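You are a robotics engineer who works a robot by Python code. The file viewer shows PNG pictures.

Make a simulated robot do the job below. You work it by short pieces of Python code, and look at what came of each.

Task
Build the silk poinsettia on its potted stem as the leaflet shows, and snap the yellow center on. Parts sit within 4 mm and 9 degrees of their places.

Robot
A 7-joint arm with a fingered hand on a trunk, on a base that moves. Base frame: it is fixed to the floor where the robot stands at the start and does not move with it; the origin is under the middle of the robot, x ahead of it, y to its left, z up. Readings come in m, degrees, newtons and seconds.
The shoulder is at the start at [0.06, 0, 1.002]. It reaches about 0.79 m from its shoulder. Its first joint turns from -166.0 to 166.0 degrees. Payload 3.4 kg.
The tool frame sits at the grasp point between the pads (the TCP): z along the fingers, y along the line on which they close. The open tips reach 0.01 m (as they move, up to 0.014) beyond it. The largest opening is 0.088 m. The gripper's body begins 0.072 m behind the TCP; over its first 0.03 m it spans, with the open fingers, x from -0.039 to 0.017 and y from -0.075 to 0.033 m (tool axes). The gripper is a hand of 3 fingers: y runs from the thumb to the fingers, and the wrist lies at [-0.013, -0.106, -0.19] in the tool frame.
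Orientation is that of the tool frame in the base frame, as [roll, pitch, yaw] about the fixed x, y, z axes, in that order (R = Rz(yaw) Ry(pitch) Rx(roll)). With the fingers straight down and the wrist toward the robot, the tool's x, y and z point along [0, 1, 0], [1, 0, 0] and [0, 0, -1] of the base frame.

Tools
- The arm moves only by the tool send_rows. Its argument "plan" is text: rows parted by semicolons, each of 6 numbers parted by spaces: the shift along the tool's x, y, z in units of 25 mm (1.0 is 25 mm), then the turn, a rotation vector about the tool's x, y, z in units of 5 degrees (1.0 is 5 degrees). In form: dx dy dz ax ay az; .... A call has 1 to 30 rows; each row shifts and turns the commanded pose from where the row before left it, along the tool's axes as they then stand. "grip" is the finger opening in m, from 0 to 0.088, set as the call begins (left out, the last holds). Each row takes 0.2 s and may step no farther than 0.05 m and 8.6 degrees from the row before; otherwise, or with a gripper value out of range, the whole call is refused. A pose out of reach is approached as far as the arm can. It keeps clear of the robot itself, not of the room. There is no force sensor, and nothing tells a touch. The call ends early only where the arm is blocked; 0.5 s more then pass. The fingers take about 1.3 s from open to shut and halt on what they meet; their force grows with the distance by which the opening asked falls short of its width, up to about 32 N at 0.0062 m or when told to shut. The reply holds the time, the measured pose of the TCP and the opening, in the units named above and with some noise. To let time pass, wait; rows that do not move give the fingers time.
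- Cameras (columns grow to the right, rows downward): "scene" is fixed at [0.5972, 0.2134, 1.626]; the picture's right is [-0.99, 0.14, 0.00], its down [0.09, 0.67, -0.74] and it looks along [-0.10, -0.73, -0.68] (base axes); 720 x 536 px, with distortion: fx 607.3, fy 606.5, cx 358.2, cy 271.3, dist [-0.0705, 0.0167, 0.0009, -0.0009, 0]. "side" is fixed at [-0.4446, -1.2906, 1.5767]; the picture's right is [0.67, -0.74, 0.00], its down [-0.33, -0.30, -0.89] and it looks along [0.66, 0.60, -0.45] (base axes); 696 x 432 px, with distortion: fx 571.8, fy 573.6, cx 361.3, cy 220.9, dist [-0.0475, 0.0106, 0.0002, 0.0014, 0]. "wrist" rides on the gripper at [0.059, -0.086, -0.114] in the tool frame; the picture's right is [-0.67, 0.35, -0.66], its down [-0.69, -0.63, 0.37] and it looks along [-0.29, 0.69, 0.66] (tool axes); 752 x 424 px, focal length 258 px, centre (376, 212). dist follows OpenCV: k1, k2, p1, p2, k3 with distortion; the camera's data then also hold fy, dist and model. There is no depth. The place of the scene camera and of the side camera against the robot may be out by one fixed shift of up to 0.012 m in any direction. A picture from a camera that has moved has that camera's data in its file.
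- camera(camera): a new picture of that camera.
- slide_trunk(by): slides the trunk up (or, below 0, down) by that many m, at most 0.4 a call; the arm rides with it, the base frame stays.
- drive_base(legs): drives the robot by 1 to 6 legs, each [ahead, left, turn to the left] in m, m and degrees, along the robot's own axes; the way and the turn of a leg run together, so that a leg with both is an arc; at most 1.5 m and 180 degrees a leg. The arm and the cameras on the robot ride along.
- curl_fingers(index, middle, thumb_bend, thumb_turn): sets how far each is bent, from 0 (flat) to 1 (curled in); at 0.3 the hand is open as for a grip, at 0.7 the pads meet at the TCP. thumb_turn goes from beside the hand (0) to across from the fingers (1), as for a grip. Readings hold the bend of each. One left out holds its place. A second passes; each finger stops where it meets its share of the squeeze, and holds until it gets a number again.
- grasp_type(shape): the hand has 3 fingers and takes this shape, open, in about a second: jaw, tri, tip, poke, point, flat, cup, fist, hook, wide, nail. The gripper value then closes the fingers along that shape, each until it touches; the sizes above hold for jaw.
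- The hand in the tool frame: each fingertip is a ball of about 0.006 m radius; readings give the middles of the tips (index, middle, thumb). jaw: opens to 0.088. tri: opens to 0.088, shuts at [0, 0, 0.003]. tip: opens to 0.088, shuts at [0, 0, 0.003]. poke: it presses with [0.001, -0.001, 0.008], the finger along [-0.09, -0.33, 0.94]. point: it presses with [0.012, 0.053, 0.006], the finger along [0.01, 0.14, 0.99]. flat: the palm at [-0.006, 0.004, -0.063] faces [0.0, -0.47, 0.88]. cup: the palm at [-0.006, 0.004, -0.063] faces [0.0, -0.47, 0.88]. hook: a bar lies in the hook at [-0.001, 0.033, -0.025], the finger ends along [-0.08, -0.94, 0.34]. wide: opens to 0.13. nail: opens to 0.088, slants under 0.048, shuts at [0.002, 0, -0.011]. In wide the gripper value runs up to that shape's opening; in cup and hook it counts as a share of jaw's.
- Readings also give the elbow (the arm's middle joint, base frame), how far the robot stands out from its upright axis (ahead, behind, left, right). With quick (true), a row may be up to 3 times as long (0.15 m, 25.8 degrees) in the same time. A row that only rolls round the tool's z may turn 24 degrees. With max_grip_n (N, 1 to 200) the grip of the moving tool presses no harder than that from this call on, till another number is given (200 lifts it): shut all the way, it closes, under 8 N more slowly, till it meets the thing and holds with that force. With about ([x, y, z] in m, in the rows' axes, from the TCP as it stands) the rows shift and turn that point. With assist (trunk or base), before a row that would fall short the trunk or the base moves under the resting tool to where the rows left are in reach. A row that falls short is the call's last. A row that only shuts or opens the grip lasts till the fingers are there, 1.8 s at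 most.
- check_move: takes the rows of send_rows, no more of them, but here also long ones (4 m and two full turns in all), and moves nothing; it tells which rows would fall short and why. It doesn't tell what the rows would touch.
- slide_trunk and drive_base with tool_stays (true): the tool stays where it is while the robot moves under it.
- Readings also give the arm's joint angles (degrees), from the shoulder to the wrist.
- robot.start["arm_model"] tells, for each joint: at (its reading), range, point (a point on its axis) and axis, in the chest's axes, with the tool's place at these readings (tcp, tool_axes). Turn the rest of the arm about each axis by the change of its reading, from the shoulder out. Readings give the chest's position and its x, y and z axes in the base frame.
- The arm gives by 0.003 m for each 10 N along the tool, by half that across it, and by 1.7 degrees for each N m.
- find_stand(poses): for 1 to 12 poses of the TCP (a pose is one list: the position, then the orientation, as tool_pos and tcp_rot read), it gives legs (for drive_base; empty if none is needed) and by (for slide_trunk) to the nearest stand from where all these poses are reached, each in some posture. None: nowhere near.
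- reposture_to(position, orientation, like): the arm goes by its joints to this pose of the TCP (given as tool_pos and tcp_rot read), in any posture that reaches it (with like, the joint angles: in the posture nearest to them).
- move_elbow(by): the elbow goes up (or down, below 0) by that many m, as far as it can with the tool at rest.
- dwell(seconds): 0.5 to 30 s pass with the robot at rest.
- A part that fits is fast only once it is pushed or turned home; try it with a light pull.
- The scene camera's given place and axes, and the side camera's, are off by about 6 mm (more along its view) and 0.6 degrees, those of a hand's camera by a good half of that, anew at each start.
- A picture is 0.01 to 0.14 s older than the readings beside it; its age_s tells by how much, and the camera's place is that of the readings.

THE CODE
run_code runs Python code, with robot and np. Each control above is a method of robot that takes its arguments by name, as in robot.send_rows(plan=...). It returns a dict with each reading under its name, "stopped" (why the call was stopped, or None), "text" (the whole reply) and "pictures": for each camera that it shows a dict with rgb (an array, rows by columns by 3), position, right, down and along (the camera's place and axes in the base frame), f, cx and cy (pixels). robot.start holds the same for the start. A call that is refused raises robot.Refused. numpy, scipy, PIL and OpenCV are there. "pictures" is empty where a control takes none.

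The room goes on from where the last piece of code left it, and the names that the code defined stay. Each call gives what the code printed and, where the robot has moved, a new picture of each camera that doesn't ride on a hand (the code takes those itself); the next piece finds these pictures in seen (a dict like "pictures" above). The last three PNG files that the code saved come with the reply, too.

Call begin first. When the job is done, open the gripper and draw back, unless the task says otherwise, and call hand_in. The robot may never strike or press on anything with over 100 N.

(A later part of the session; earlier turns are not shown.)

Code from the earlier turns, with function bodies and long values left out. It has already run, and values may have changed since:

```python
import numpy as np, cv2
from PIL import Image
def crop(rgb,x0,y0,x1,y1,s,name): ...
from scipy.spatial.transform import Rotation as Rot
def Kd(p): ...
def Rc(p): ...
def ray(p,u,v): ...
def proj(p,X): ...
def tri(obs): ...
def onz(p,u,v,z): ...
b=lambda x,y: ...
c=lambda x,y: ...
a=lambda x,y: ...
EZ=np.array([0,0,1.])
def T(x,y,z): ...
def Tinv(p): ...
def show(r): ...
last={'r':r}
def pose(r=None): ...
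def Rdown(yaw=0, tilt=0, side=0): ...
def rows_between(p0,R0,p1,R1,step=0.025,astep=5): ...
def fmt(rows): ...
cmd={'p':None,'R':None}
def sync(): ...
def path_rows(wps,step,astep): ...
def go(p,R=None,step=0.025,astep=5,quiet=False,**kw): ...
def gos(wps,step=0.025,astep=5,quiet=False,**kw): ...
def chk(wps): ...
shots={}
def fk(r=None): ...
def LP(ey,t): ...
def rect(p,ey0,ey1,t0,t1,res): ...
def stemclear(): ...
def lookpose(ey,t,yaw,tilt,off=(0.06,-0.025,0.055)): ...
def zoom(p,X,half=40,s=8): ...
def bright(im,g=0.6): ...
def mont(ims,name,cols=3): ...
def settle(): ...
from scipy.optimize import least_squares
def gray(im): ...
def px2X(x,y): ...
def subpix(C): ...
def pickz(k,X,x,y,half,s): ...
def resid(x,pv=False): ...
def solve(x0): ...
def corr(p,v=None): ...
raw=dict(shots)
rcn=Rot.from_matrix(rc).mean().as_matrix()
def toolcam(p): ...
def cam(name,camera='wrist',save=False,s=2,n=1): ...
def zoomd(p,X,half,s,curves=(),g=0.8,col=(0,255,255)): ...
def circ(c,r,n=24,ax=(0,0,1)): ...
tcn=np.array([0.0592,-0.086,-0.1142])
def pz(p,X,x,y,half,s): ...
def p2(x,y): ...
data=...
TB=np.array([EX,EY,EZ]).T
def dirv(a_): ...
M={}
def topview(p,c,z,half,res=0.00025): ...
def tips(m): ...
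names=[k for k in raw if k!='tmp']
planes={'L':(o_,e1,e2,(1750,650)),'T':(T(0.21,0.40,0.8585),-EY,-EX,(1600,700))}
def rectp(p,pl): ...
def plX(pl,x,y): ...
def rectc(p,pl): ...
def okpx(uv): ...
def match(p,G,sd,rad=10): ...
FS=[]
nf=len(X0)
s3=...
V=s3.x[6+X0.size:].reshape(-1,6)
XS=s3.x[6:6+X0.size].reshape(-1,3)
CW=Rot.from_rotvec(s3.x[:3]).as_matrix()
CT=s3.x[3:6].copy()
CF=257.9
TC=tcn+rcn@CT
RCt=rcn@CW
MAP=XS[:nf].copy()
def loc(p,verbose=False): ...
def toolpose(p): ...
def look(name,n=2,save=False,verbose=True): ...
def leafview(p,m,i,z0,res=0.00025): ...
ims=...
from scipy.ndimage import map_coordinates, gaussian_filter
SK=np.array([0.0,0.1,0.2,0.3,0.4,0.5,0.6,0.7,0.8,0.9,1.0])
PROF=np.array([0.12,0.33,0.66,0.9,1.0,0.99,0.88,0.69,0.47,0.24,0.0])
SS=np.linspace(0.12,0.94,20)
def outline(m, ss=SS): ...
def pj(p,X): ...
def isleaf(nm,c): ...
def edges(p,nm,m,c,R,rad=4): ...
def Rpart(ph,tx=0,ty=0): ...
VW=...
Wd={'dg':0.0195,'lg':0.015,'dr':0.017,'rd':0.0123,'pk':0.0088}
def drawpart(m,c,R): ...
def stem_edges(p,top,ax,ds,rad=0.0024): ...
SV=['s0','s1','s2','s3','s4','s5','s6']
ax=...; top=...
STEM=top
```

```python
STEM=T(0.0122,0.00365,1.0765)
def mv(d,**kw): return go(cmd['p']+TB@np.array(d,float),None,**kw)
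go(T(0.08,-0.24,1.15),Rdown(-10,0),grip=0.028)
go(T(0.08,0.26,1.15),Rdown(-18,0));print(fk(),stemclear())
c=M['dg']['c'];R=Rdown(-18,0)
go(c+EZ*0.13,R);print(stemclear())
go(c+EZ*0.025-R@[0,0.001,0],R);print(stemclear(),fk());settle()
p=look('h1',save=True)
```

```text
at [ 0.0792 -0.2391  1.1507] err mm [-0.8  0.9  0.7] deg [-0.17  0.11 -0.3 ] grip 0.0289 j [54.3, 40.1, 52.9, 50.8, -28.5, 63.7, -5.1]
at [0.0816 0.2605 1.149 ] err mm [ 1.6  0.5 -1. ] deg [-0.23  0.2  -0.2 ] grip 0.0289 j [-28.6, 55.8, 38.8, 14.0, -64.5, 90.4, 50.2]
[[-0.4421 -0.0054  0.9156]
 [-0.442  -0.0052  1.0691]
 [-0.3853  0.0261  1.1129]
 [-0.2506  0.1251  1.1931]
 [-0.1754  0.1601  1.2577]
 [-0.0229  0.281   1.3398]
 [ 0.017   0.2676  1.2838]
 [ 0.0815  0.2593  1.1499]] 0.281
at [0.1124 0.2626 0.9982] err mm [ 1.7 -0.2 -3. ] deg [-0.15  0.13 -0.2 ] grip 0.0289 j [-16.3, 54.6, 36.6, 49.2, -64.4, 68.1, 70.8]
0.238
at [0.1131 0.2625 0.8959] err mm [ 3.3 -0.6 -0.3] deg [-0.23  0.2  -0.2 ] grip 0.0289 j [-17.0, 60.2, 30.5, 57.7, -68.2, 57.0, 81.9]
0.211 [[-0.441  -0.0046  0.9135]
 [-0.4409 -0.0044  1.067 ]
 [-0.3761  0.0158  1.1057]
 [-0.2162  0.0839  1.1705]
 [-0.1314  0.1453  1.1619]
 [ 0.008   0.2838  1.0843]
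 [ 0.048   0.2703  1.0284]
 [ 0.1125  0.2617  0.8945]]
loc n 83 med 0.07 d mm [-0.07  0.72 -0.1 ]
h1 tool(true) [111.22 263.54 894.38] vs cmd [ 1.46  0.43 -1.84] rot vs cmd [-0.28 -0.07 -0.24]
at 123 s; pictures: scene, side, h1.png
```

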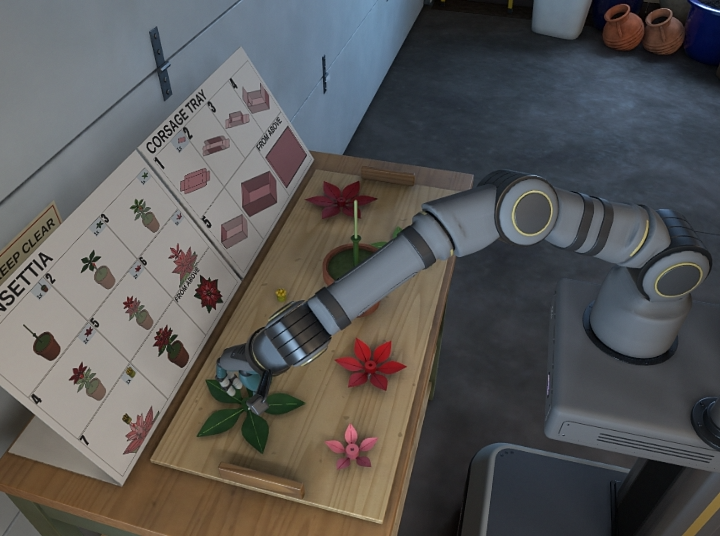

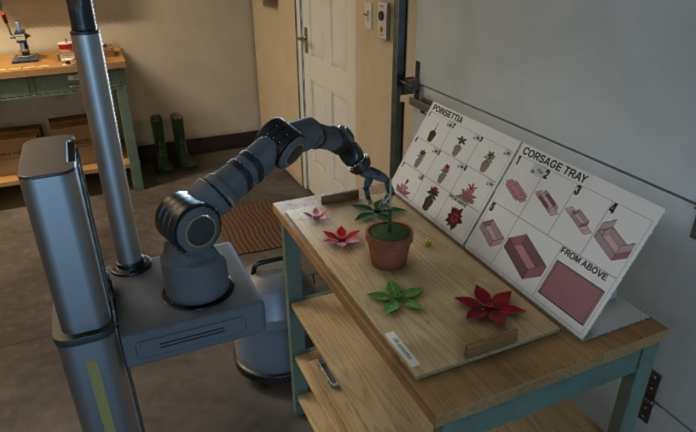

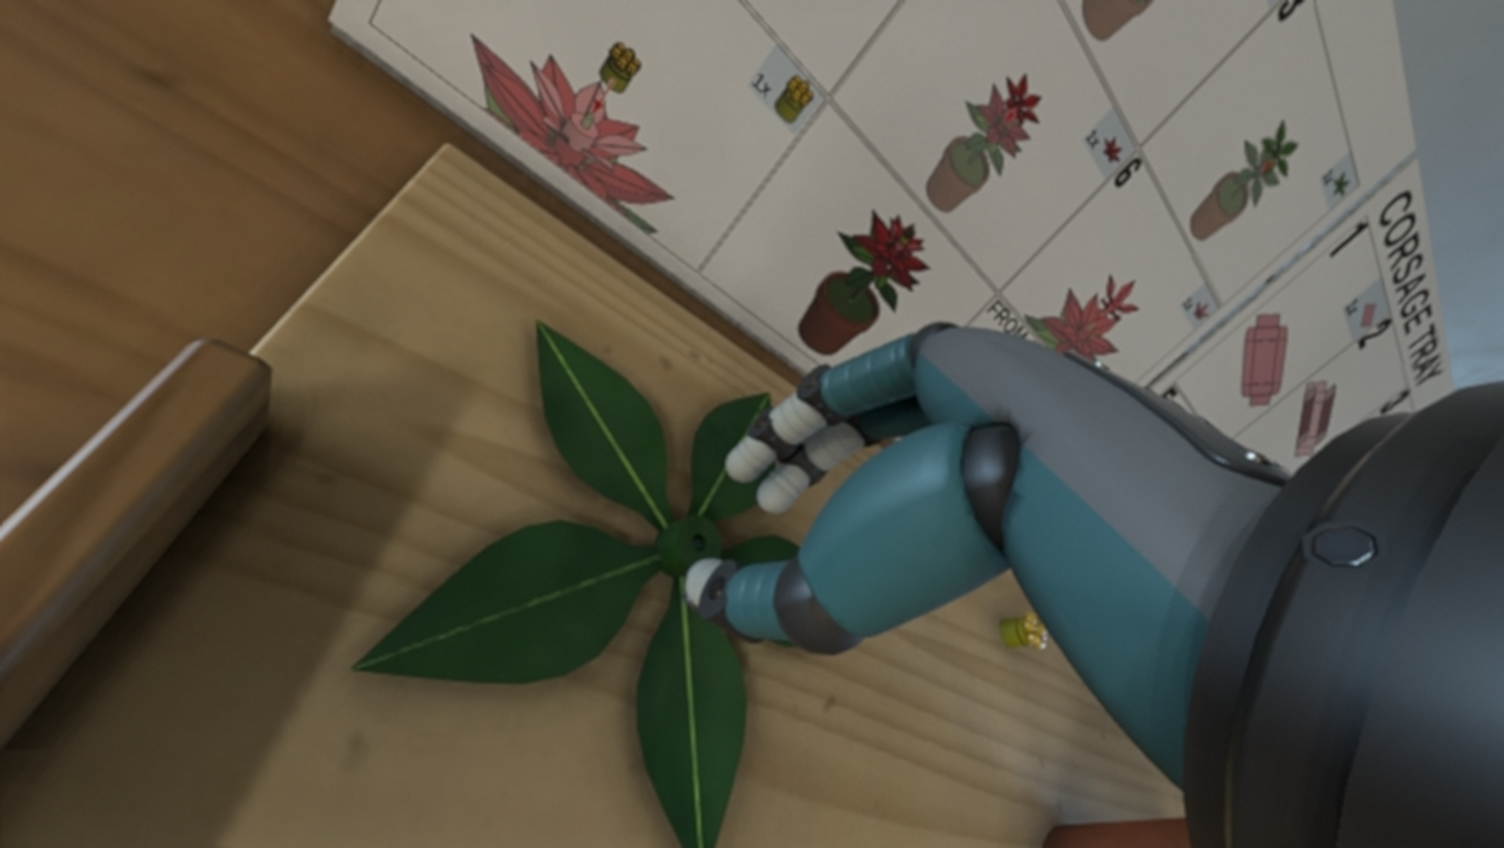

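```python
def fitpart(ps,nm,c0,R0,sp=0.003,sr=0.1,rads=(6,4,2.5,2.5),verbose=True):
    m=M[nm];c,R=c0.copy(),R0.copy();P=outline(m)[0]
    if isinstance(ps,dict): ps=[ps]
    for rad in rads:
        E=[(p,*edges(p,nm,m,c,R,rad)) for p in ps]
        def f(x):
            X=c0+x[:3]+P@(Rot.from_rotvec(x[3:]).as_matrix()@R0).T
            return np.concatenate([((pj(p,X[i])-u)*n).sum(1) for p,i,u,n in E if len(i)]+[x[:3]/sp*0.3,x[3:]/sr*0.3])
        s=least_squares(f,np.r_[c-c0,Rot.from_matrix(R@R0.T).as_rotvec()],loss='soft_l1',f_scale=0.3,x_scale=[.001]*3+[.01]*3)
        c=c0+s.x[:3];R=Rot.from_rotvec(s.x[3:]).as_matrix()@R0
    if verbose: print('fit',nm,'n',len(s.fun)-6,'med',np.median(abs(s.fun)).round(2),descr(c,R))
    return c,R
def descr(c,R):
    Rt=TB.T@R;return 'c %s ph %.1f axis lean(ex,ey) %s'%((Tinv(c)*1000).round(2),np.degrees(np.arctan2(Rt[1,0],Rt[0,0])),np.degrees(Rt[:2,2]).round(2))
def intool(p,c,R):
    t,Rt=toolpose(p);return Rt.T@(c-t),Rt.T@R
def fromtool(p,ct,Rp):
    t,Rt=toolpose(p);return t+Rt@ct,Rt@Rp
def servo(p,tgt,Rt=None,**kw):
    t,R=toolpose(p);Rn=cmd['R'] if Rt is None else Rt@R.T@cmd['R']
    r=go(cmd['p']+(tgt-t),Rn,quiet=True,**kw);settle();return r
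m=M['dg'];c,Rp=fitpart(p,'dg',m['c'],Rpart(m['ph']))
Rg=Rdown(-18,0);G=m['c']-Rg@[0,0.001,0]
servo(p,G+EZ*0.008,Rg,step=0.005);p=look('h2')
servo(p,G+EZ*0.0,Rg,step=0.003);p=look('h3')
c,Rp=fitpart(p,'dg',m['c'],Rpart(m['ph']));print(intool(p,c,Rp)[0]*1000,last['r']['fingertips'])
mont([zoomd(shots[k],m['c'],50,7,drawpart(m,c,Rp),g=0.6) for k in('h2','h3')],'m.png',2)
```

```text
fit dg n 155 med 0.11 c [110.7  262.9  871.12] ph -18.1 axis lean(ex,ey) [-0.01 -0.12]
loc n 83 med 0.07 d mm [-0.05  0.8   0.61]
h2 tool(true) [111.12 263.47 878.86] vs cmd [ 2.82  0.79 -2.2 ] rot vs cmd [-0.56 -0.11 -0.49]
loc n 82 med 0.07 d mm [ 0.45 -0.47 -0.5 ]
h3 tool(true) [109.14 262.89 873.44] vs cmd [2.21 0.57 0.02] rot vs cmd [-0.41 -0.15 -0.24]
fit dg n 131 med 0.11 c [110.44 262.78 871.26] ph -17.1 axis lean(ex,ey) [ 0.05 -0.13]
[0.2828 1.275  2.179 ] [[0.0072, 0.0196, 0.0021], [-0.0071, 0.0203, 0.0025], [-0.0003, -0.0196, 0.0022]]
at 127 s; pictures: scene, side, m.png
```

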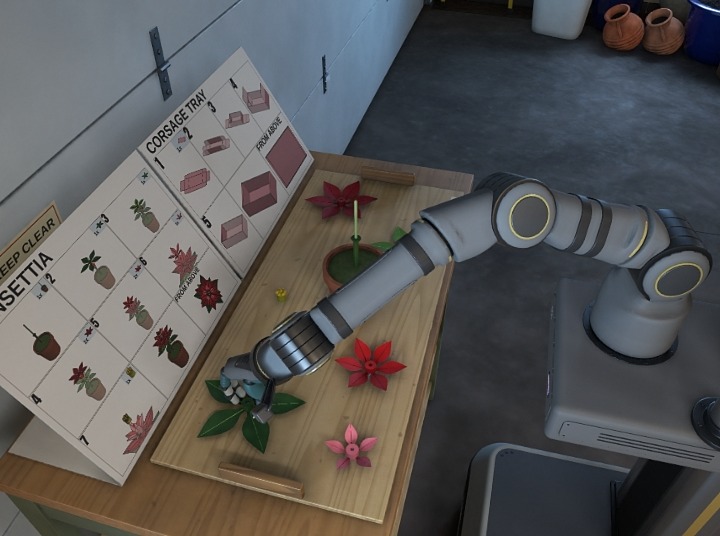

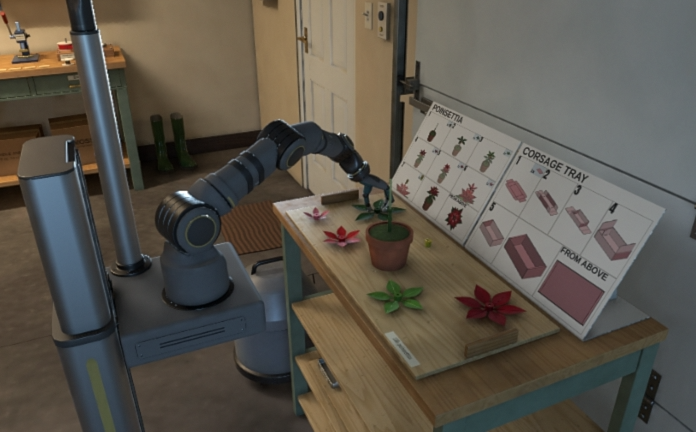

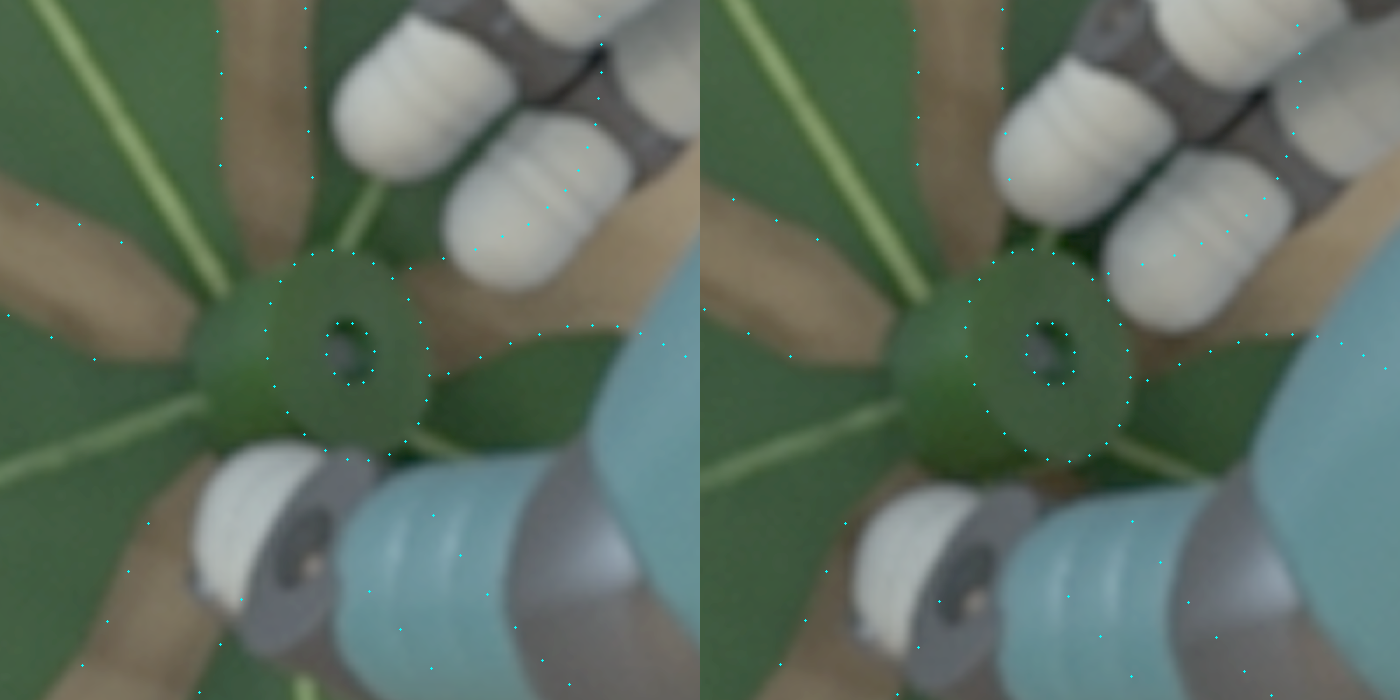

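```python
print(Tinv(last['r']['tool_pos'])*1000,last['r']['bend'])
mv([0,0,-0.0015]);settle();p=look('h4');c,Rp=fitpart(p,'dg',m['c'],Rpart(m['ph']));print(intool(p,c,Rp)[0]*1000,last['r']['fingertips'],last['r']['bend'])
sc=cam('sc','scene',n=4);sd=cam('sd','side',n=4)
mont([zoomd(p,m['c'],50,6,drawpart(m,c,Rp),g=0.6),zoomd(sc,m['c'],30,10),zoomd(sd,m['c'],30,10)],'m.png',3)
```

```text
[110.0624 260.1391 873.8   ] [0.58, 0.58, 0.57, 1.0]
at [0.1102 0.2602 0.8736] err mm [ 3.3 -2.1  1.7] deg [-0.41 -0.01 -0.19] grip 0.0283 j [-17.1, 61.4, 29.2, 59.4, -69.2, 54.0, 84.2]
loc n 82 med 0.07 d mm [ 0.44 -0.56 -0.56]
h4 tool(true) [109.35 262.93 873.17] vs cmd [2.42 0.62 1.25] rot vs cmd [-0.38 -0.2  -0.22]
fit dg n 132 med 0.11 c [110.47 262.79 871.25] ph -17.2 axis lean(ex,ey) [-0.07 -0.09]
[0.1916 1.1058 1.9269] [[0.0072, 0.0196, 0.0021], [-0.0064, 0.0199, 0.0027], [0.0005, -0.0208, 0.0019]] [0.58, 0.58, 0.57, 1.0]
at 128 s; pictures: scene, side, m.png
```

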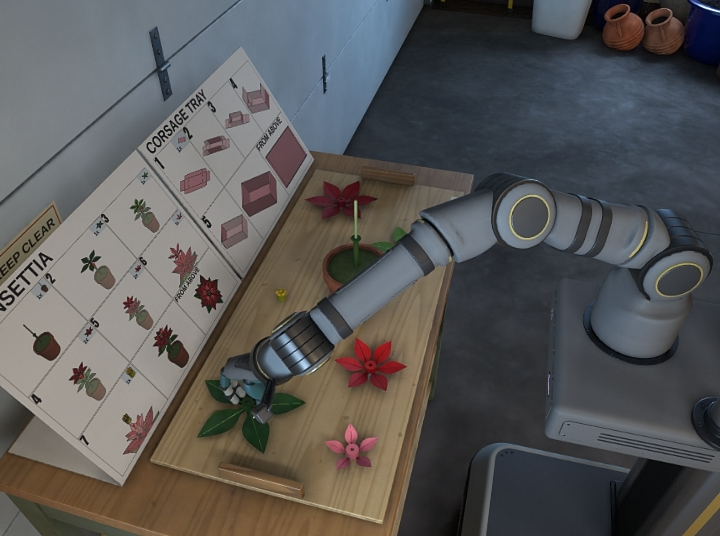

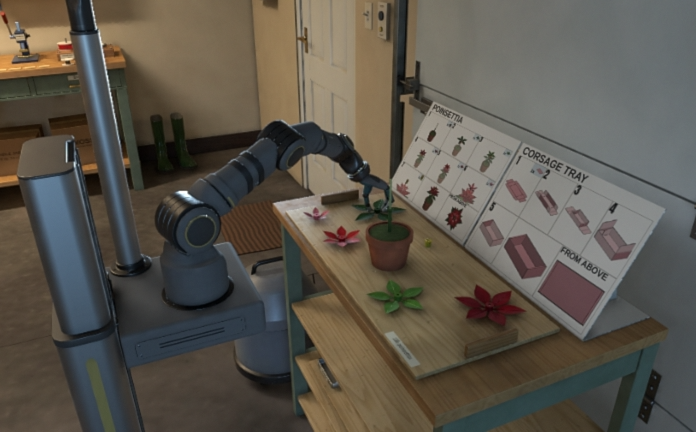

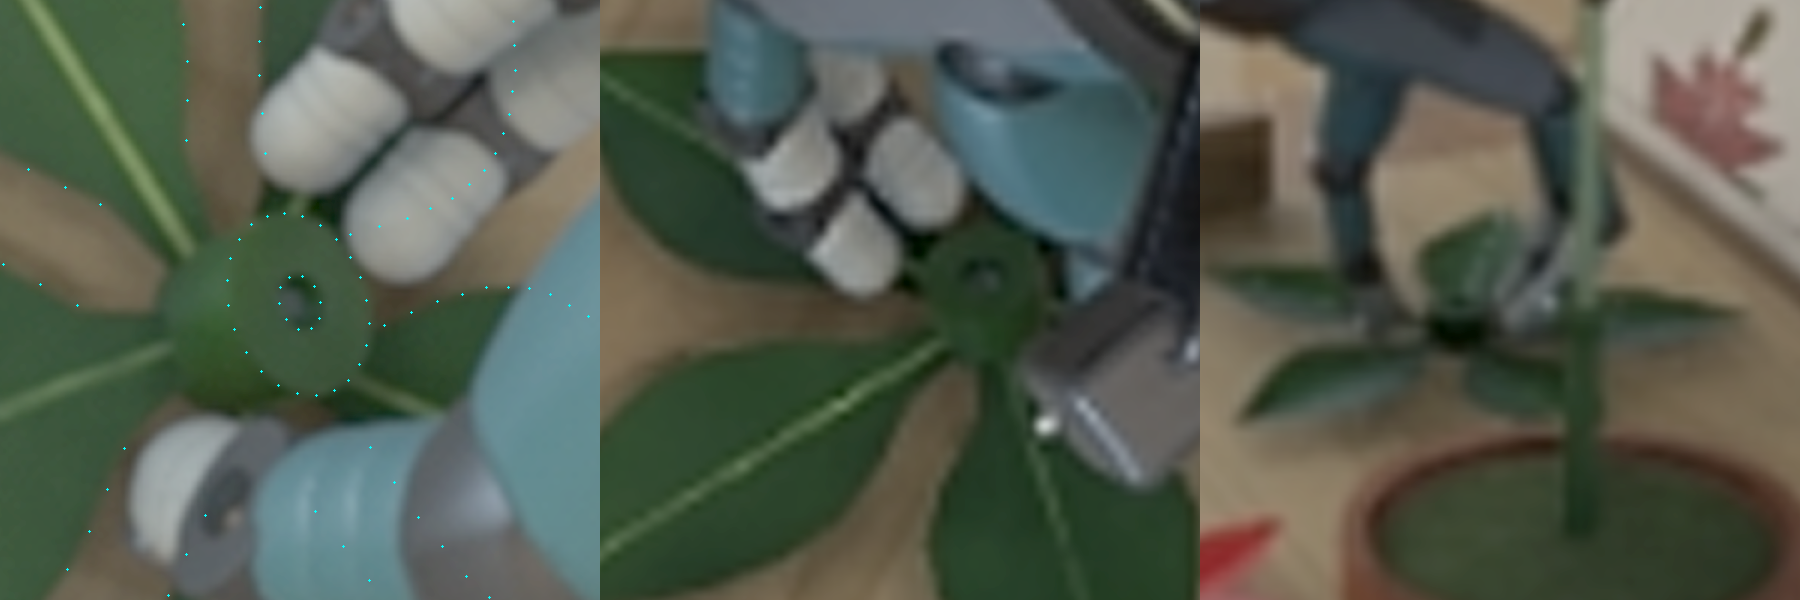

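```python
def fshift(a_,b_):
    out=[]
    for nm_,(x0,y0,x1,y1) in {'idx':(366,220,386,236),'mid':(382,234,400,252),'thumb':(346,283,372,304),'knuck':(470,205,520,260)}.items():
        A=gray(shots[a_]['rgb']);B=gray(shots[b_]['rgb'])
        m_=subpix(cv2.matchTemplate(B[y0-4:y1+4,x0-4:x1+4],A[y0:y1,x0:x1],cv2.TM_CCOEFF_NORMED));out.append((nm_,None if m_ is None else np.round([m_[0]-4,m_[1]-4,m_[2]],2)))
    return out
for k in('h2','h3','h4'): print(k,fshift('h1',k))
ims=[zoomd(toolcam(shots[k]),[0,0,0],45,6,[circ(t,0.006,24,t-TC) for t in shots['h1']['tips']],g=0.6) for k in('h1','h2','h4')]
mont(ims,'m.png',3)
print([shots[k]['tips'] for k in('h1','h2','h3')])
```

```text
h2 [('idx', array([0.19, 0.05, 1.  ])), ('mid', array([-0.18, -0.28,  0.98])), ('thumb', array([-0.04, -0.05,  1.  ])), ('knuck', array([ 0.01, -0.03,  1.  ]))]
h3 [('idx', array([-0.13,  0.54,  0.98])), ('mid', array([ 0.23, -0.04,  0.95])), ('thumb', array([0.11, 0.14, 0.98])), ('knuck', array([-0.11, -0.03,  1.  ]))]
h4 [('idx', array([0.55, 0.3 , 0.97])), ('mid', array([0.36, 0.05, 0.95])), ('thumb', array([-0.14,  0.54,  0.98])), ('knuck', array([-0.08, -0.05,  1.  ]))]
[array([[ 0.0071,  0.0197,  0.0038],
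       [-0.0071,  0.0203,  0.0025],
       [ 0.0007, -0.0202,  0.0016]]), array([[ 0.0071,  0.0197,  0.0038],
       [-0.0071,  0.0203,  0.0025],
       [ 0.0007, -0.0202,  0.0016]]), array([[ 0.0072,  0.0196,  0.0021],
       [-0.0071,  0.0203,  0.0025],
       [-0.0003, -0.0196,  0.0022]])]
at 128 s; pictures: m.png
```

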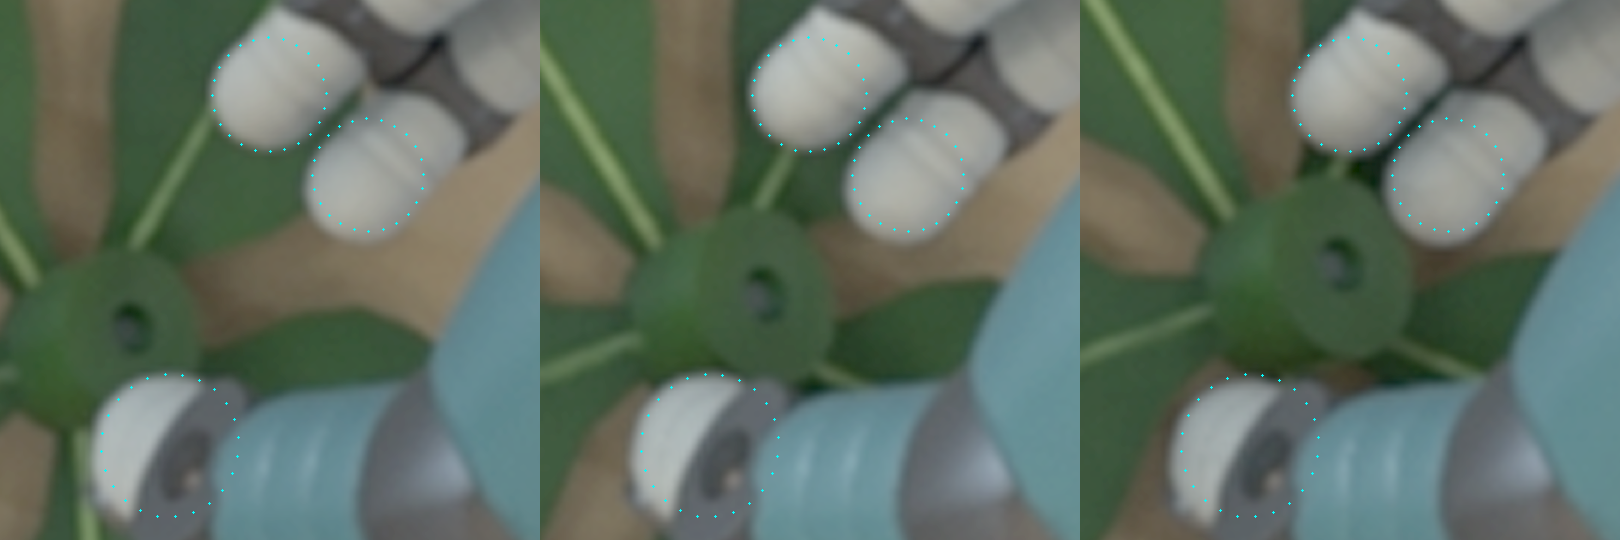

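```python
mv([0,0,0.03],step=0.005);settle();p=look('h5');c,Rp=fitpart(p,'dg',m['c'],Rpart(m['ph']));m['c']=c;m['ph']=np.degrees(np.arctan2((TB.T@Rp)[1,0],(TB.T@Rp)[0,0]))
go(T(0.14,0.145,0.90),None);print(stemclear())
go(T(0.14,0.145,0.880),None,step=0.005);settle();p=look('t0')
for i in range(14):
    mv([0,0,-0.001],quiet=True);settle();p=look('t1',n=1,verbose=False);t,R=toolpose(p);e=(t-cmd['p'])[2]*1000
    print(round(cmd['p'][2]*1000,1),round(t[2]*1000,2),(TB.T@(t-cmd['p'])*1000).round(2),[x[1][:2] if x[1] is not None else None for x in fshift('t0','t1')[:3]])
    if e>0.8: break
mv([0,0,0.03],step=0.005)
```

```text
at [0.1095 0.2604 0.901 ] err mm [ 2.6 -2.  -0.9] deg [-0.42  0.13 -0.19] grip 0.0283 j [-16.6, 58.7, 30.1, 59.3, -67.2, 56.2, 81.5]
loc n 83 med 0.05 d mm [2.1  0.73 0.53]
h5 tool(true) [109.33 262.66 899.48] vs cmd [ 2.4   0.34 -2.44] rot vs cmd [-0.47 -0.1  -0.22]
fit dg n 164 med 0.1 c [110.63 262.83 871.05] ph -17.6 axis lean(ex,ey) [ 0.   -0.14]
at [0.1427 0.1444 0.8987] err mm [ 2.7 -0.6 -1.3] deg [-0.42  0.13 -0.19] grip 0.0283 j [-0.7, 53.2, 30.4, 70.0, -67.1, 45.9, 75.0]
0.131
at [0.1404 0.1442 0.8802] err mm [ 0.4 -0.8  0.2] deg [-0.42  0.13 -0.19] grip 0.0283 j [-1.7, 55.1, 28.8, 70.0, -68.5, 44.1, 77.1]
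loc n 66 med 0.12 d mm [ 0.77  1.38 -0.43]
t0 tool(true) [141.34 145.62 878.14] vs cmd [ 1.34  0.62 -1.86] rot vs cmd [-0.48 -0.1  -0.22]
879.0 876.65 [ 1.4   1.32 -2.35] [array([0.13, 0.04]), array([-0.03, -0.  ]), array([-0.,  0.])]
878.0 876.01 [ 1.74  1.03 -1.99] [array([0.13, 0.02]), array([-0.04, -0.03]), array([-0.01,  0.  ])]
877.0 874.97 [ 1.73  0.49 -2.03] [array([0.2 , 0.04]), array([-0.05, -0.05]), array([-0., -0.])]
876.0 874.47 [ 1.78  1.24 -1.53] [array([0.23, 0.04]), array([-0.05, -0.09]), array([0., 0.])]
875.0 872.89 [ 2.09  0.96 -2.11] [array([0.3 , 0.03]), array([-0.01, -0.11]), array([0.01, 0.01])]
874.0 872.38 [ 1.52  0.4  -1.62] [array([0.32, 0.03]), array([-0.02, -0.14]), array([ 0.01, -0.  ])]
873.0 871.08 [ 1.2   0.84 -1.92] [array([0.35, 0.03]), array([ 0.04, -0.15]), array([ 0.  , -0.01])]
872.0 869.55 [ 1.5   0.39 -2.45] [array([0.43, 0.03]), array([ 0.1 , -0.16]), array([0.01, 0.  ])]
871.0 869.04 [ 1.55  1.05 -1.96] [array([0.45, 0.02]), array([ 0.07, -0.2 ]), array([0.05, 0.03])]
870.0 868.82 [ 1.83  0.84 -1.18] [array([0.49, 0.03]), array([ 0.07, -0.19]), array([0.  , 0.23])]
869.0 868.76 [ 1.94  0.78 -0.24] [array([0.47, 0.02]), array([ 0.08, -0.16]), array([0.02, 0.35])]
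868.0 868.66 [1.52 0.6  0.66] [array([ 0.5 , -0.01]), array([ 0.58, -0.81]), array([-0.33, -0.3 ])]
867.0 869.13 [1.61 0.73 2.13] [array([ 0.47, -0.12]), array([ 0.81, -1.1 ]), array([-0.25, -1.17])]
at [0.1428 0.1447 0.8954] err mm [ 2.8 -0.3 -1.6] deg [-0.43  0.27 -0.28] grip 0.0254 j [-1.5, 53.5, 29.3, 69.7, -66.5, 45.4, 75.0]
at 147 s; pictures: scene, side
```

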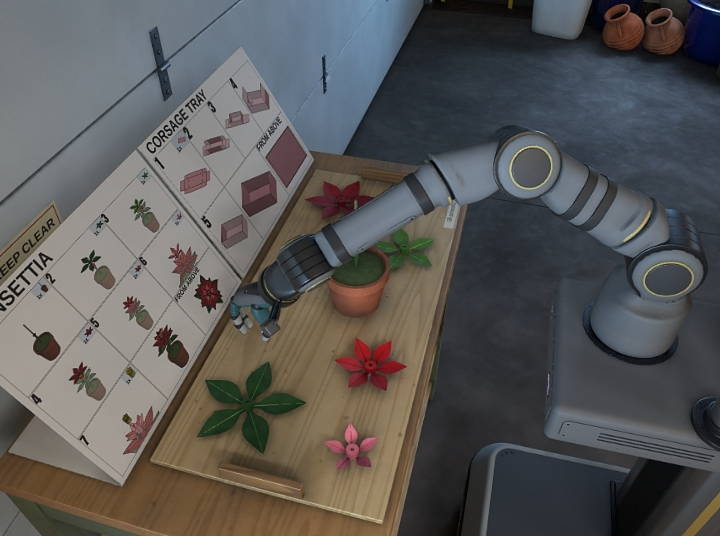

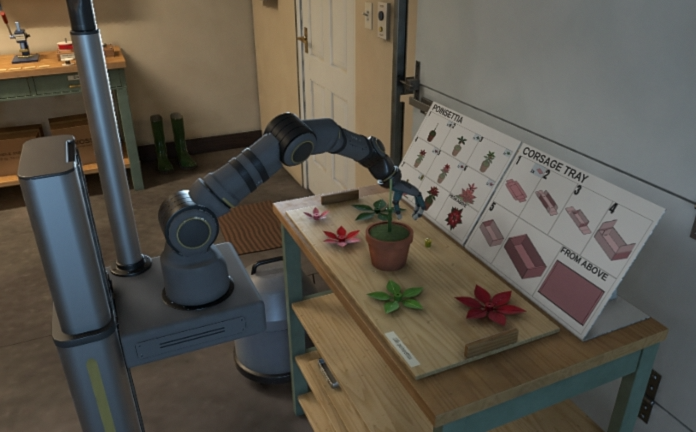

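```python
def grip(g_,**kw):
    r=robot.send_rows(plan='0 0 0 0 0 0',grip=g_,**kw);last['r']=r;settle();r=last['r'];print('grip',r['grip_width'],r['fingertips']);return r
r=robot.grasp_type(shape='tri');last['r']=r;grip(0.024)
Rg=Rdown(m['ph'],0);G=m['c']-Rg@[0,0.001,0]
bias=TB@np.array([0.002,0.0005,-0.002])
go(G+EZ*0.03-bias,Rg);go(G+EZ*0.012-bias,Rg,step=0.005);settle();p=look('h1')
servo(p,G+EZ*0.006,Rg,step=0.003);p=look('h2')
servo(p,G+EZ*0.0018,Rg,step=0.002);p=look('h3')
c,Rp=fitpart(p,'dg',m['c'],Rpart(m['ph']));print(intool(p,c,Rp)[0]*1000,fshift('h2','h3'))
grip(0.0,max_grip_n=7);settle()
p=look('h4');c,Rp=fitpart(p,'dg',m['c'],Rpart(m['ph']));print(intool(p,c,Rp)[0]*1000)
mont([zoomd(shots[k],m['c'],50,7,drawpart(m,c,Rp),g=0.6) for k in('h3','h4')],'m.png',2)
```

```text
grip 0.0233 [[0.0071, 0.0181, 0.0044], [-0.0078, 0.018, 0.0032], [-0.0003, -0.0192, 0.002]]
at [0.1086 0.2632 0.9026] err mm [ 1.   0.6 -0.4] deg [-0.43  0.11 -0.15] grip 0.0235 j [-17.0, 59.1, 30.1, 58.6, -67.5, 56.9, 81.4]
at [0.1108 0.2626 0.8849] err mm [ 3.2  0.  -0.1] deg [-0.43  0.11 -0.15] grip 0.0235 j [-17.6, 60.9, 29.1, 58.3, -68.2, 55.4, 82.7]
loc n 81 med 0.07 d mm [-0.02  0.06  0.8 ]
h1 tool(true) [110.37 263.77 883.43] vs cmd [ 2.7   1.14 -1.62] rot vs cmd [-0.47 -0.05 -0.23]
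loc n 83 med 0.06 d mm [ 0.09  0.39 -0.42]
h2 tool(true) [109.05 263.25 877.24] vs cmd [ 2.08  1.27 -1.42] rot vs cmd [-0.53  0.06 -0.44]
loc n 82 med 0.06 d mm [ 0.23  0.76 -0.02]
h3 tool(true) [109.6  263.13 873.58] vs cmd [ 2.    1.27 -0.69] rot vs cmd [-0.57  0.12 -0.67]
fit dg n 129 med 0.1 c [110.6  262.93 871.38] ph -18.0 axis lean(ex,ey) [ 0.65 -0.05]
[0.1105 1.0127 2.2026] [('idx', array([ 0.11, -0.01,  1.  ])), ('mid', array([0.13, 0.05, 1.  ])), ('thumb', array([-0.83, -0.33,  0.99])), ('knuck', array([ 0.04, -0.01,  1.  ]))]
grip 0.0122 [[0.0068, 0.0111, 0.0025], [-0.0076, 0.0109, 0.0031], [-0.0004, -0.0127, 0.0019]]
loc n 82 med 0.06 d mm [ 0.27  0.84 -0.04]
h4 tool(true) [109.74 263.01 873.06] vs cmd [ 2.15  1.15 -1.2 ] rot vs cmd [-0.59  0.14 -0.69]
fit dg n 144 med 0.11 c [110.1  263.19 871.47] ph -17.4 axis lean(ex,ey) [ 1.27 -0.27]
[0.283  0.2852 1.593 ]
at 160 s; pictures: scene, side, m.png
```

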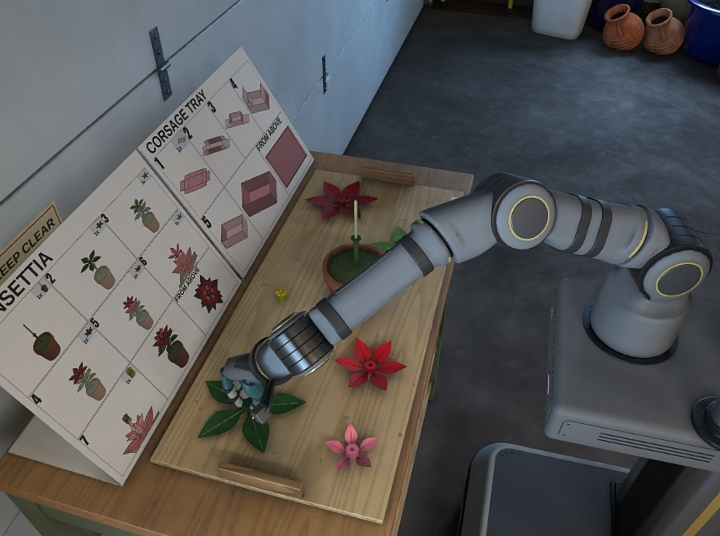

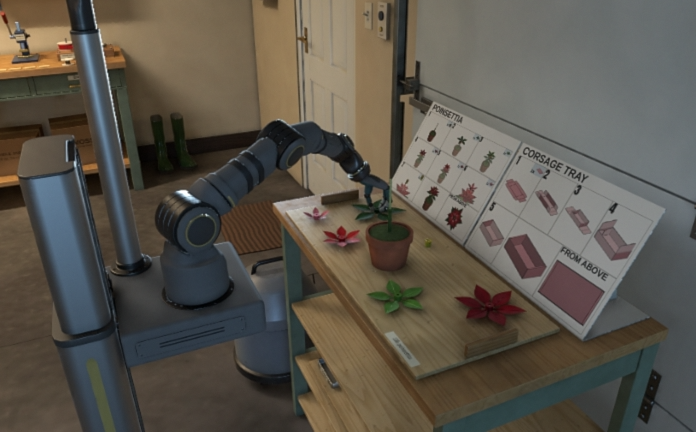

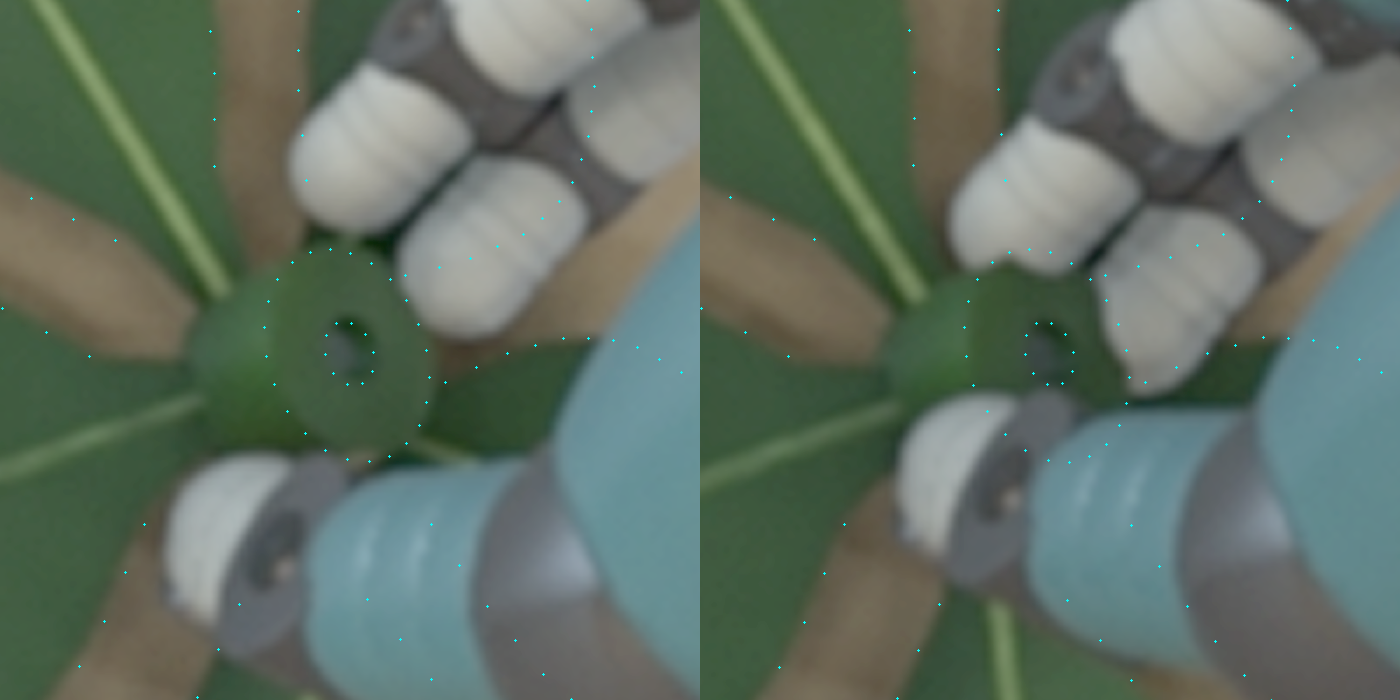

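```python
ct,Rt=intool(p,c,Rp)
def track(name,nm,n=2):
    global ct,Rt
    p=look(name,n=n);c,Rp=fitpart(p,nm,*fromtool(p,ct,Rt));ct,Rt=intool(p,c,Rp);print('  in tool',(ct*1000).round(2),'axis',np.degrees(Rt[:2,2]).round(2),'grip',last['r']['grip_width']);return p,c,Rp
mv([0,0,0.006],step=0.001);settle();p,c,Rp=track('k1','dg')
mv([0,0,0.014],step=0.002);settle();p,c,Rp=track('k2','dg')
mv([0,0,0.03],step=0.005);settle();p,c,Rp=track('k3','dg')
mont([zoomd(shots[k],fromtool(shots[k],ct,Rt)[0],130,3,drawpart(m,*fromtool(shots[k],ct,Rt)),g=0.6) for k in('k1','k3')],'m.png',2)
```

```text
at [0.1109 0.2621 0.8797] err mm [ 3.3  0.3 -0.6] deg [-0.55  0.46 -0.59] grip 0.0121 j [-16.2, 61.3, 30.9, 59.2, -70.1, 55.3, 83.6]
loc n 82 med 0.06 d mm [-0.01  0.39  0.34]
k1 tool(true) [109.84 262.39 878.85] vs cmd [ 2.25  0.53 -1.41] rot vs cmd [-0.56  0.18 -0.66]
fit dg n 134 med 0.28 c [110.2  262.57 877.26] ph -17.4 axis lean(ex,ey) [ 1.31 -0.29]
  in tool [0.28 0.29 1.59] axis [0.05 1.23] grip 0.0121
at [0.1114 0.2607 0.8942] err mm [ 3.8 -1.1 -0.1] deg [-0.55  0.46 -0.59] grip 0.0121 j [-15.9, 59.9, 31.5, 59.3, -69.2, 56.3, 82.4]
loc n 80 med 0.07 d mm [1.38 0.83 0.1 ]
k2 tool(true) [109.53 262.05 892.6 ] vs cmd [ 1.93  0.19 -1.67] rot vs cmd [-0.57  0.12 -0.65]
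fit dg n 141 med 0.32 c [109.89 262.23 891.  ] ph -17.4 axis lean(ex,ey) [ 1.25 -0.28]
  in tool [0.28 0.29 1.59] axis [0.06 1.23] grip 0.0121
at [0.1102 0.2613 0.9237] err mm [ 2.6 -0.6 -0.6] deg [-0.55  0.46 -0.59] grip 0.0115 j [-15.7, 57.4, 32.5, 58.0, -67.0, 58.9, 79.3]
loc n 81 med 0.07 d mm [-0.41 -0.17  0.  ]
k3 tool(true) [109.95 262.31 922.41] vs cmd [ 2.35  0.45 -1.86] rot vs cmd [-0.55  0.07 -0.64]
fit dg n 76 med 1.35 c [110.3  262.49 920.82] ph -17.4 axis lean(ex,ey) [ 1.19 -0.3 ]
  in tool [0.28 0.29 1.59] axis [0.06 1.23] grip 0.0115
at 167 s; pictures: scene, side, m.png
```

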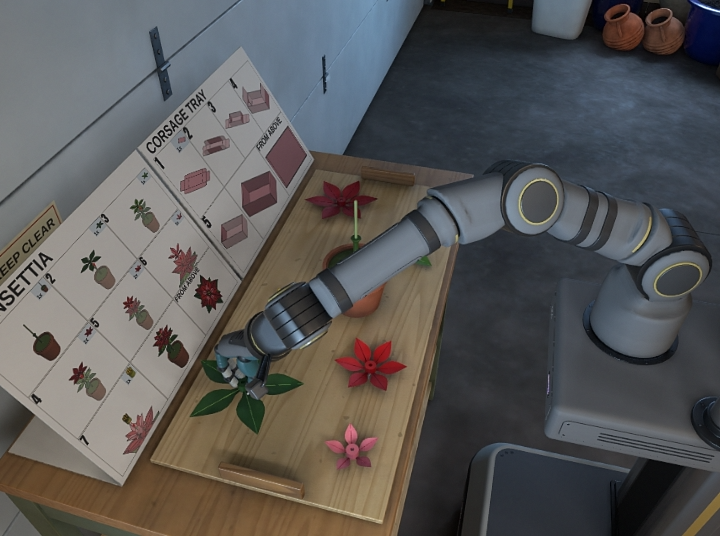

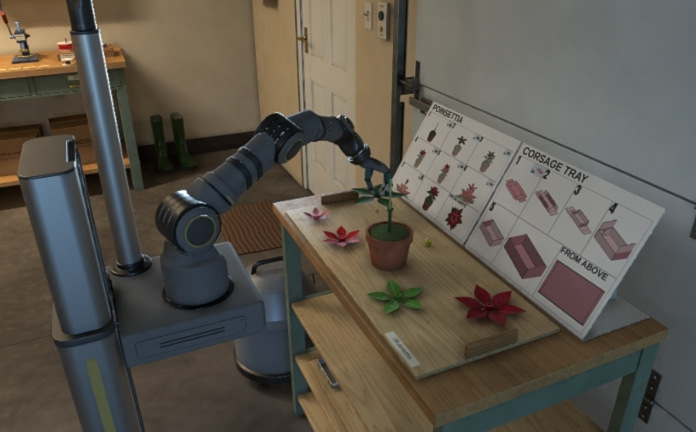

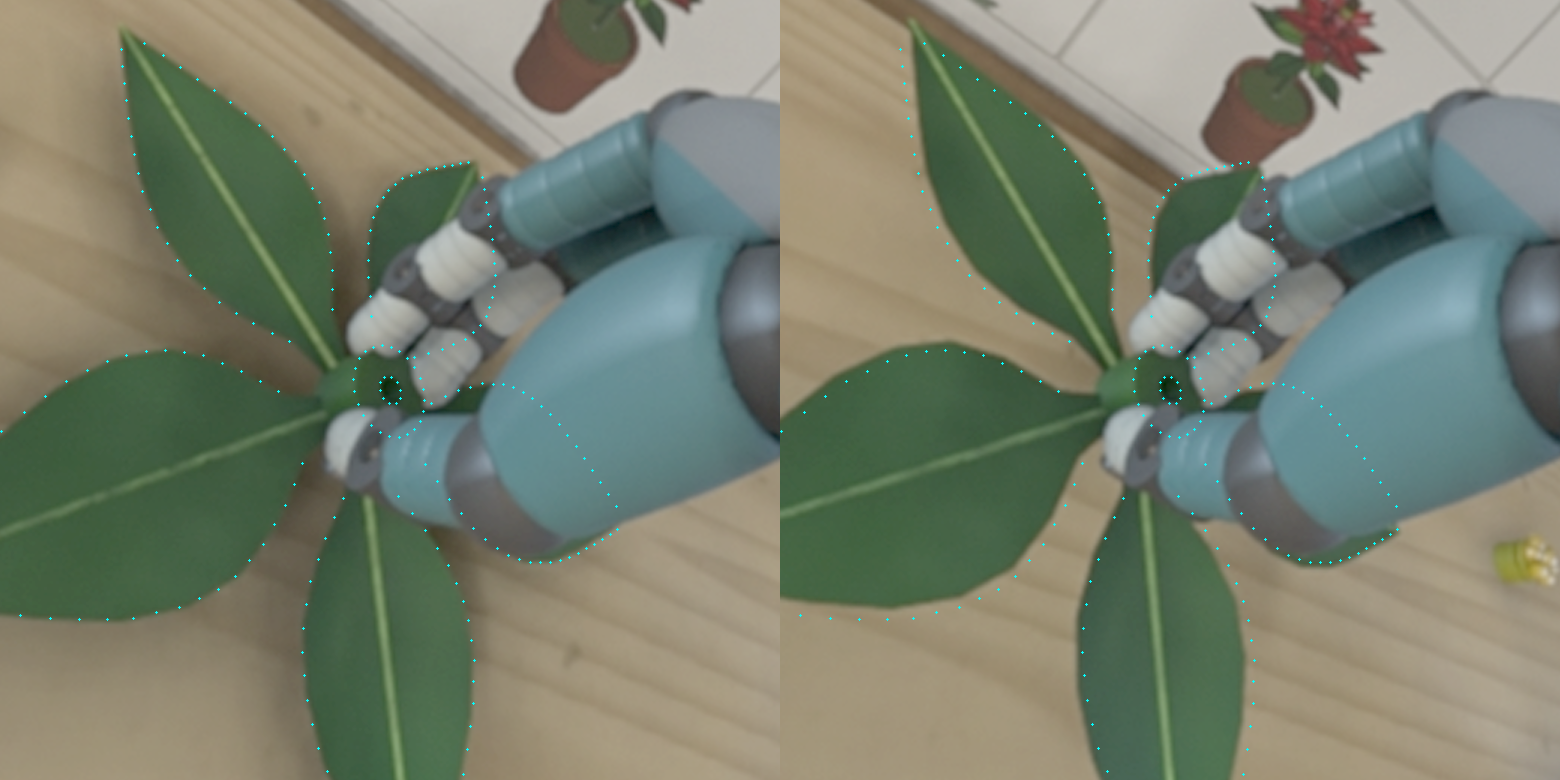

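```python
def fitpart(ps,nm,c0,R0,sp=0.003,sr=0.1,rads=(8,5,3,2.5,2.5),verbose=True):
    m=M[nm];c,R=c0.copy(),R0.copy();P=outline(m)[0]
    if isinstance(ps,dict): ps=[ps]
    for rad in rads:
        E=[(p,*edges(p,nm,m,c,R,rad)) for p in ps]
        def un(x): return c+x[:3]*0.001,Rot.from_rotvec(x[3:]*0.01).as_matrix()@R
        def f(x):
            c1,R1=un(x);X=c1+P@R1.T
            return np.concatenate([((pj(p,X[i])-u)*n).sum(1) for p,i,u,n in E if len(i)]+[(c1-c0)/sp*0.3,Rot.from_matrix(R1@R0.T).as_rotvec()/sr*0.3])
        s=least_squares(f,np.zeros(6),loss='soft_l1',f_scale=0.3,diff_step=None)
        c,R=un(s.x)
    if verbose: print('fit',nm,'n',len(s.fun)-6,'med',np.median(abs(s.fun)).round(2),descr(c,R))
    return c,R
for k in('k1','k2','k3'):
    p=shots[k];c,Rp=fitpart(p,'dg',*fromtool(p,ct,Rt));ct,Rt=intool(p,c,Rp);print('  in tool',(ct*1000).round(2),'axis',np.degrees(Rt[:2,2]).round(2))
print(fshift('k1','k2'),fshift('k2','k3'))
last['r']=robot.dwell(seconds=3);p,c,Rp=track('k4','dg');print(last['r']['fingertips'])
last['r']=robot.dwell(seconds=3);p,c,Rp=track('k5','dg');print(last['r']['fingertips'])
mont([zoomd(shots[k],fromtool(shots[k],ct,Rt)[0],130,3,drawpart(m,*fromtool(shots[k],ct,Rt)),g=0.6) for k in('k3','k5')],'m.png',2)
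```

```text
fit dg n 135 med 0.1 c [110.17 262.51 877.15] ph -17.2 axis lean(ex,ey) [ 1.33 -1.01]
  in tool [0.22 0.28 1.7 ] axis [-0.63  1.46]
fit dg n 142 med 0.11 c [109.87 262.13 890.85] ph -17.2 axis lean(ex,ey) [ 1.31 -1.11]
  in tool [0.18 0.3  1.75] axis [-0.72  1.54]
fit dg n 149 med 0.13 c [110.42 262.61 920.52] ph -18.9 axis lean(ex,ey) [ 1.25 -1.59]
  in tool [0.43 0.36 1.89] axis [-1.15  1.68]
[('idx', array([ 0.03, -0.01,  1.  ])), ('mid', array([0.1 , 0.04, 1.  ])), ('thumb', array([0.01, 0.02, 0.99])), ('knuck', array([-0.02,  0.02,  1.  ]))] [('idx', array([ 0.06, -0.06,  1.  ])), ('mid', array([-0.16,  0.03,  1.  ])), ('thumb', array([-0.57, -2.11,  0.7 ])), ('knuck', array([0.02, 0.04, 1.  ]))]
loc n 81 med 0.06 d mm [-0.25 -0.08  0.16]
k4 tool(true) [109.97 262.35 922.54] vs cmd [ 2.37  0.49 -1.73] rot vs cmd [-0.56  0.13 -0.66]
fit dg n 139 med 0.17 c [110.55 262.16 920.86] ph -16.6 axis lean(ex,ey) [ 2.65 -1.93]
  in tool [0.01 0.62 1.68] axis [-1.09  3.06] grip 0.0132
[[0.0081, 0.0108, 0.0041], [-0.0076, 0.0109, 0.0031], [0.0, -0.0116, 0.0023]]
loc n 81 med 0.06 d mm [-0.33 -0.14 -0.02]
k5 tool(true) [109.99 262.31 922.39] vs cmd [ 2.4   0.45 -1.88] rot vs cmd [-0.55  0.08 -0.65]
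fit dg n 140 med 0.14 c [110.46 262.47 920.65] ph -17.3 axis lean(ex,ey) [ 2.   -2.75]
  in tool [0.29 0.4  1.74] axis [-2.05  2.72] grip 0.0125
[[0.0086, 0.0101, 0.0028], [-0.0076, 0.0109, 0.0031], [0.0, -0.0116, 0.0023]]
at 173 s; pictures: scene, side, m.png
```

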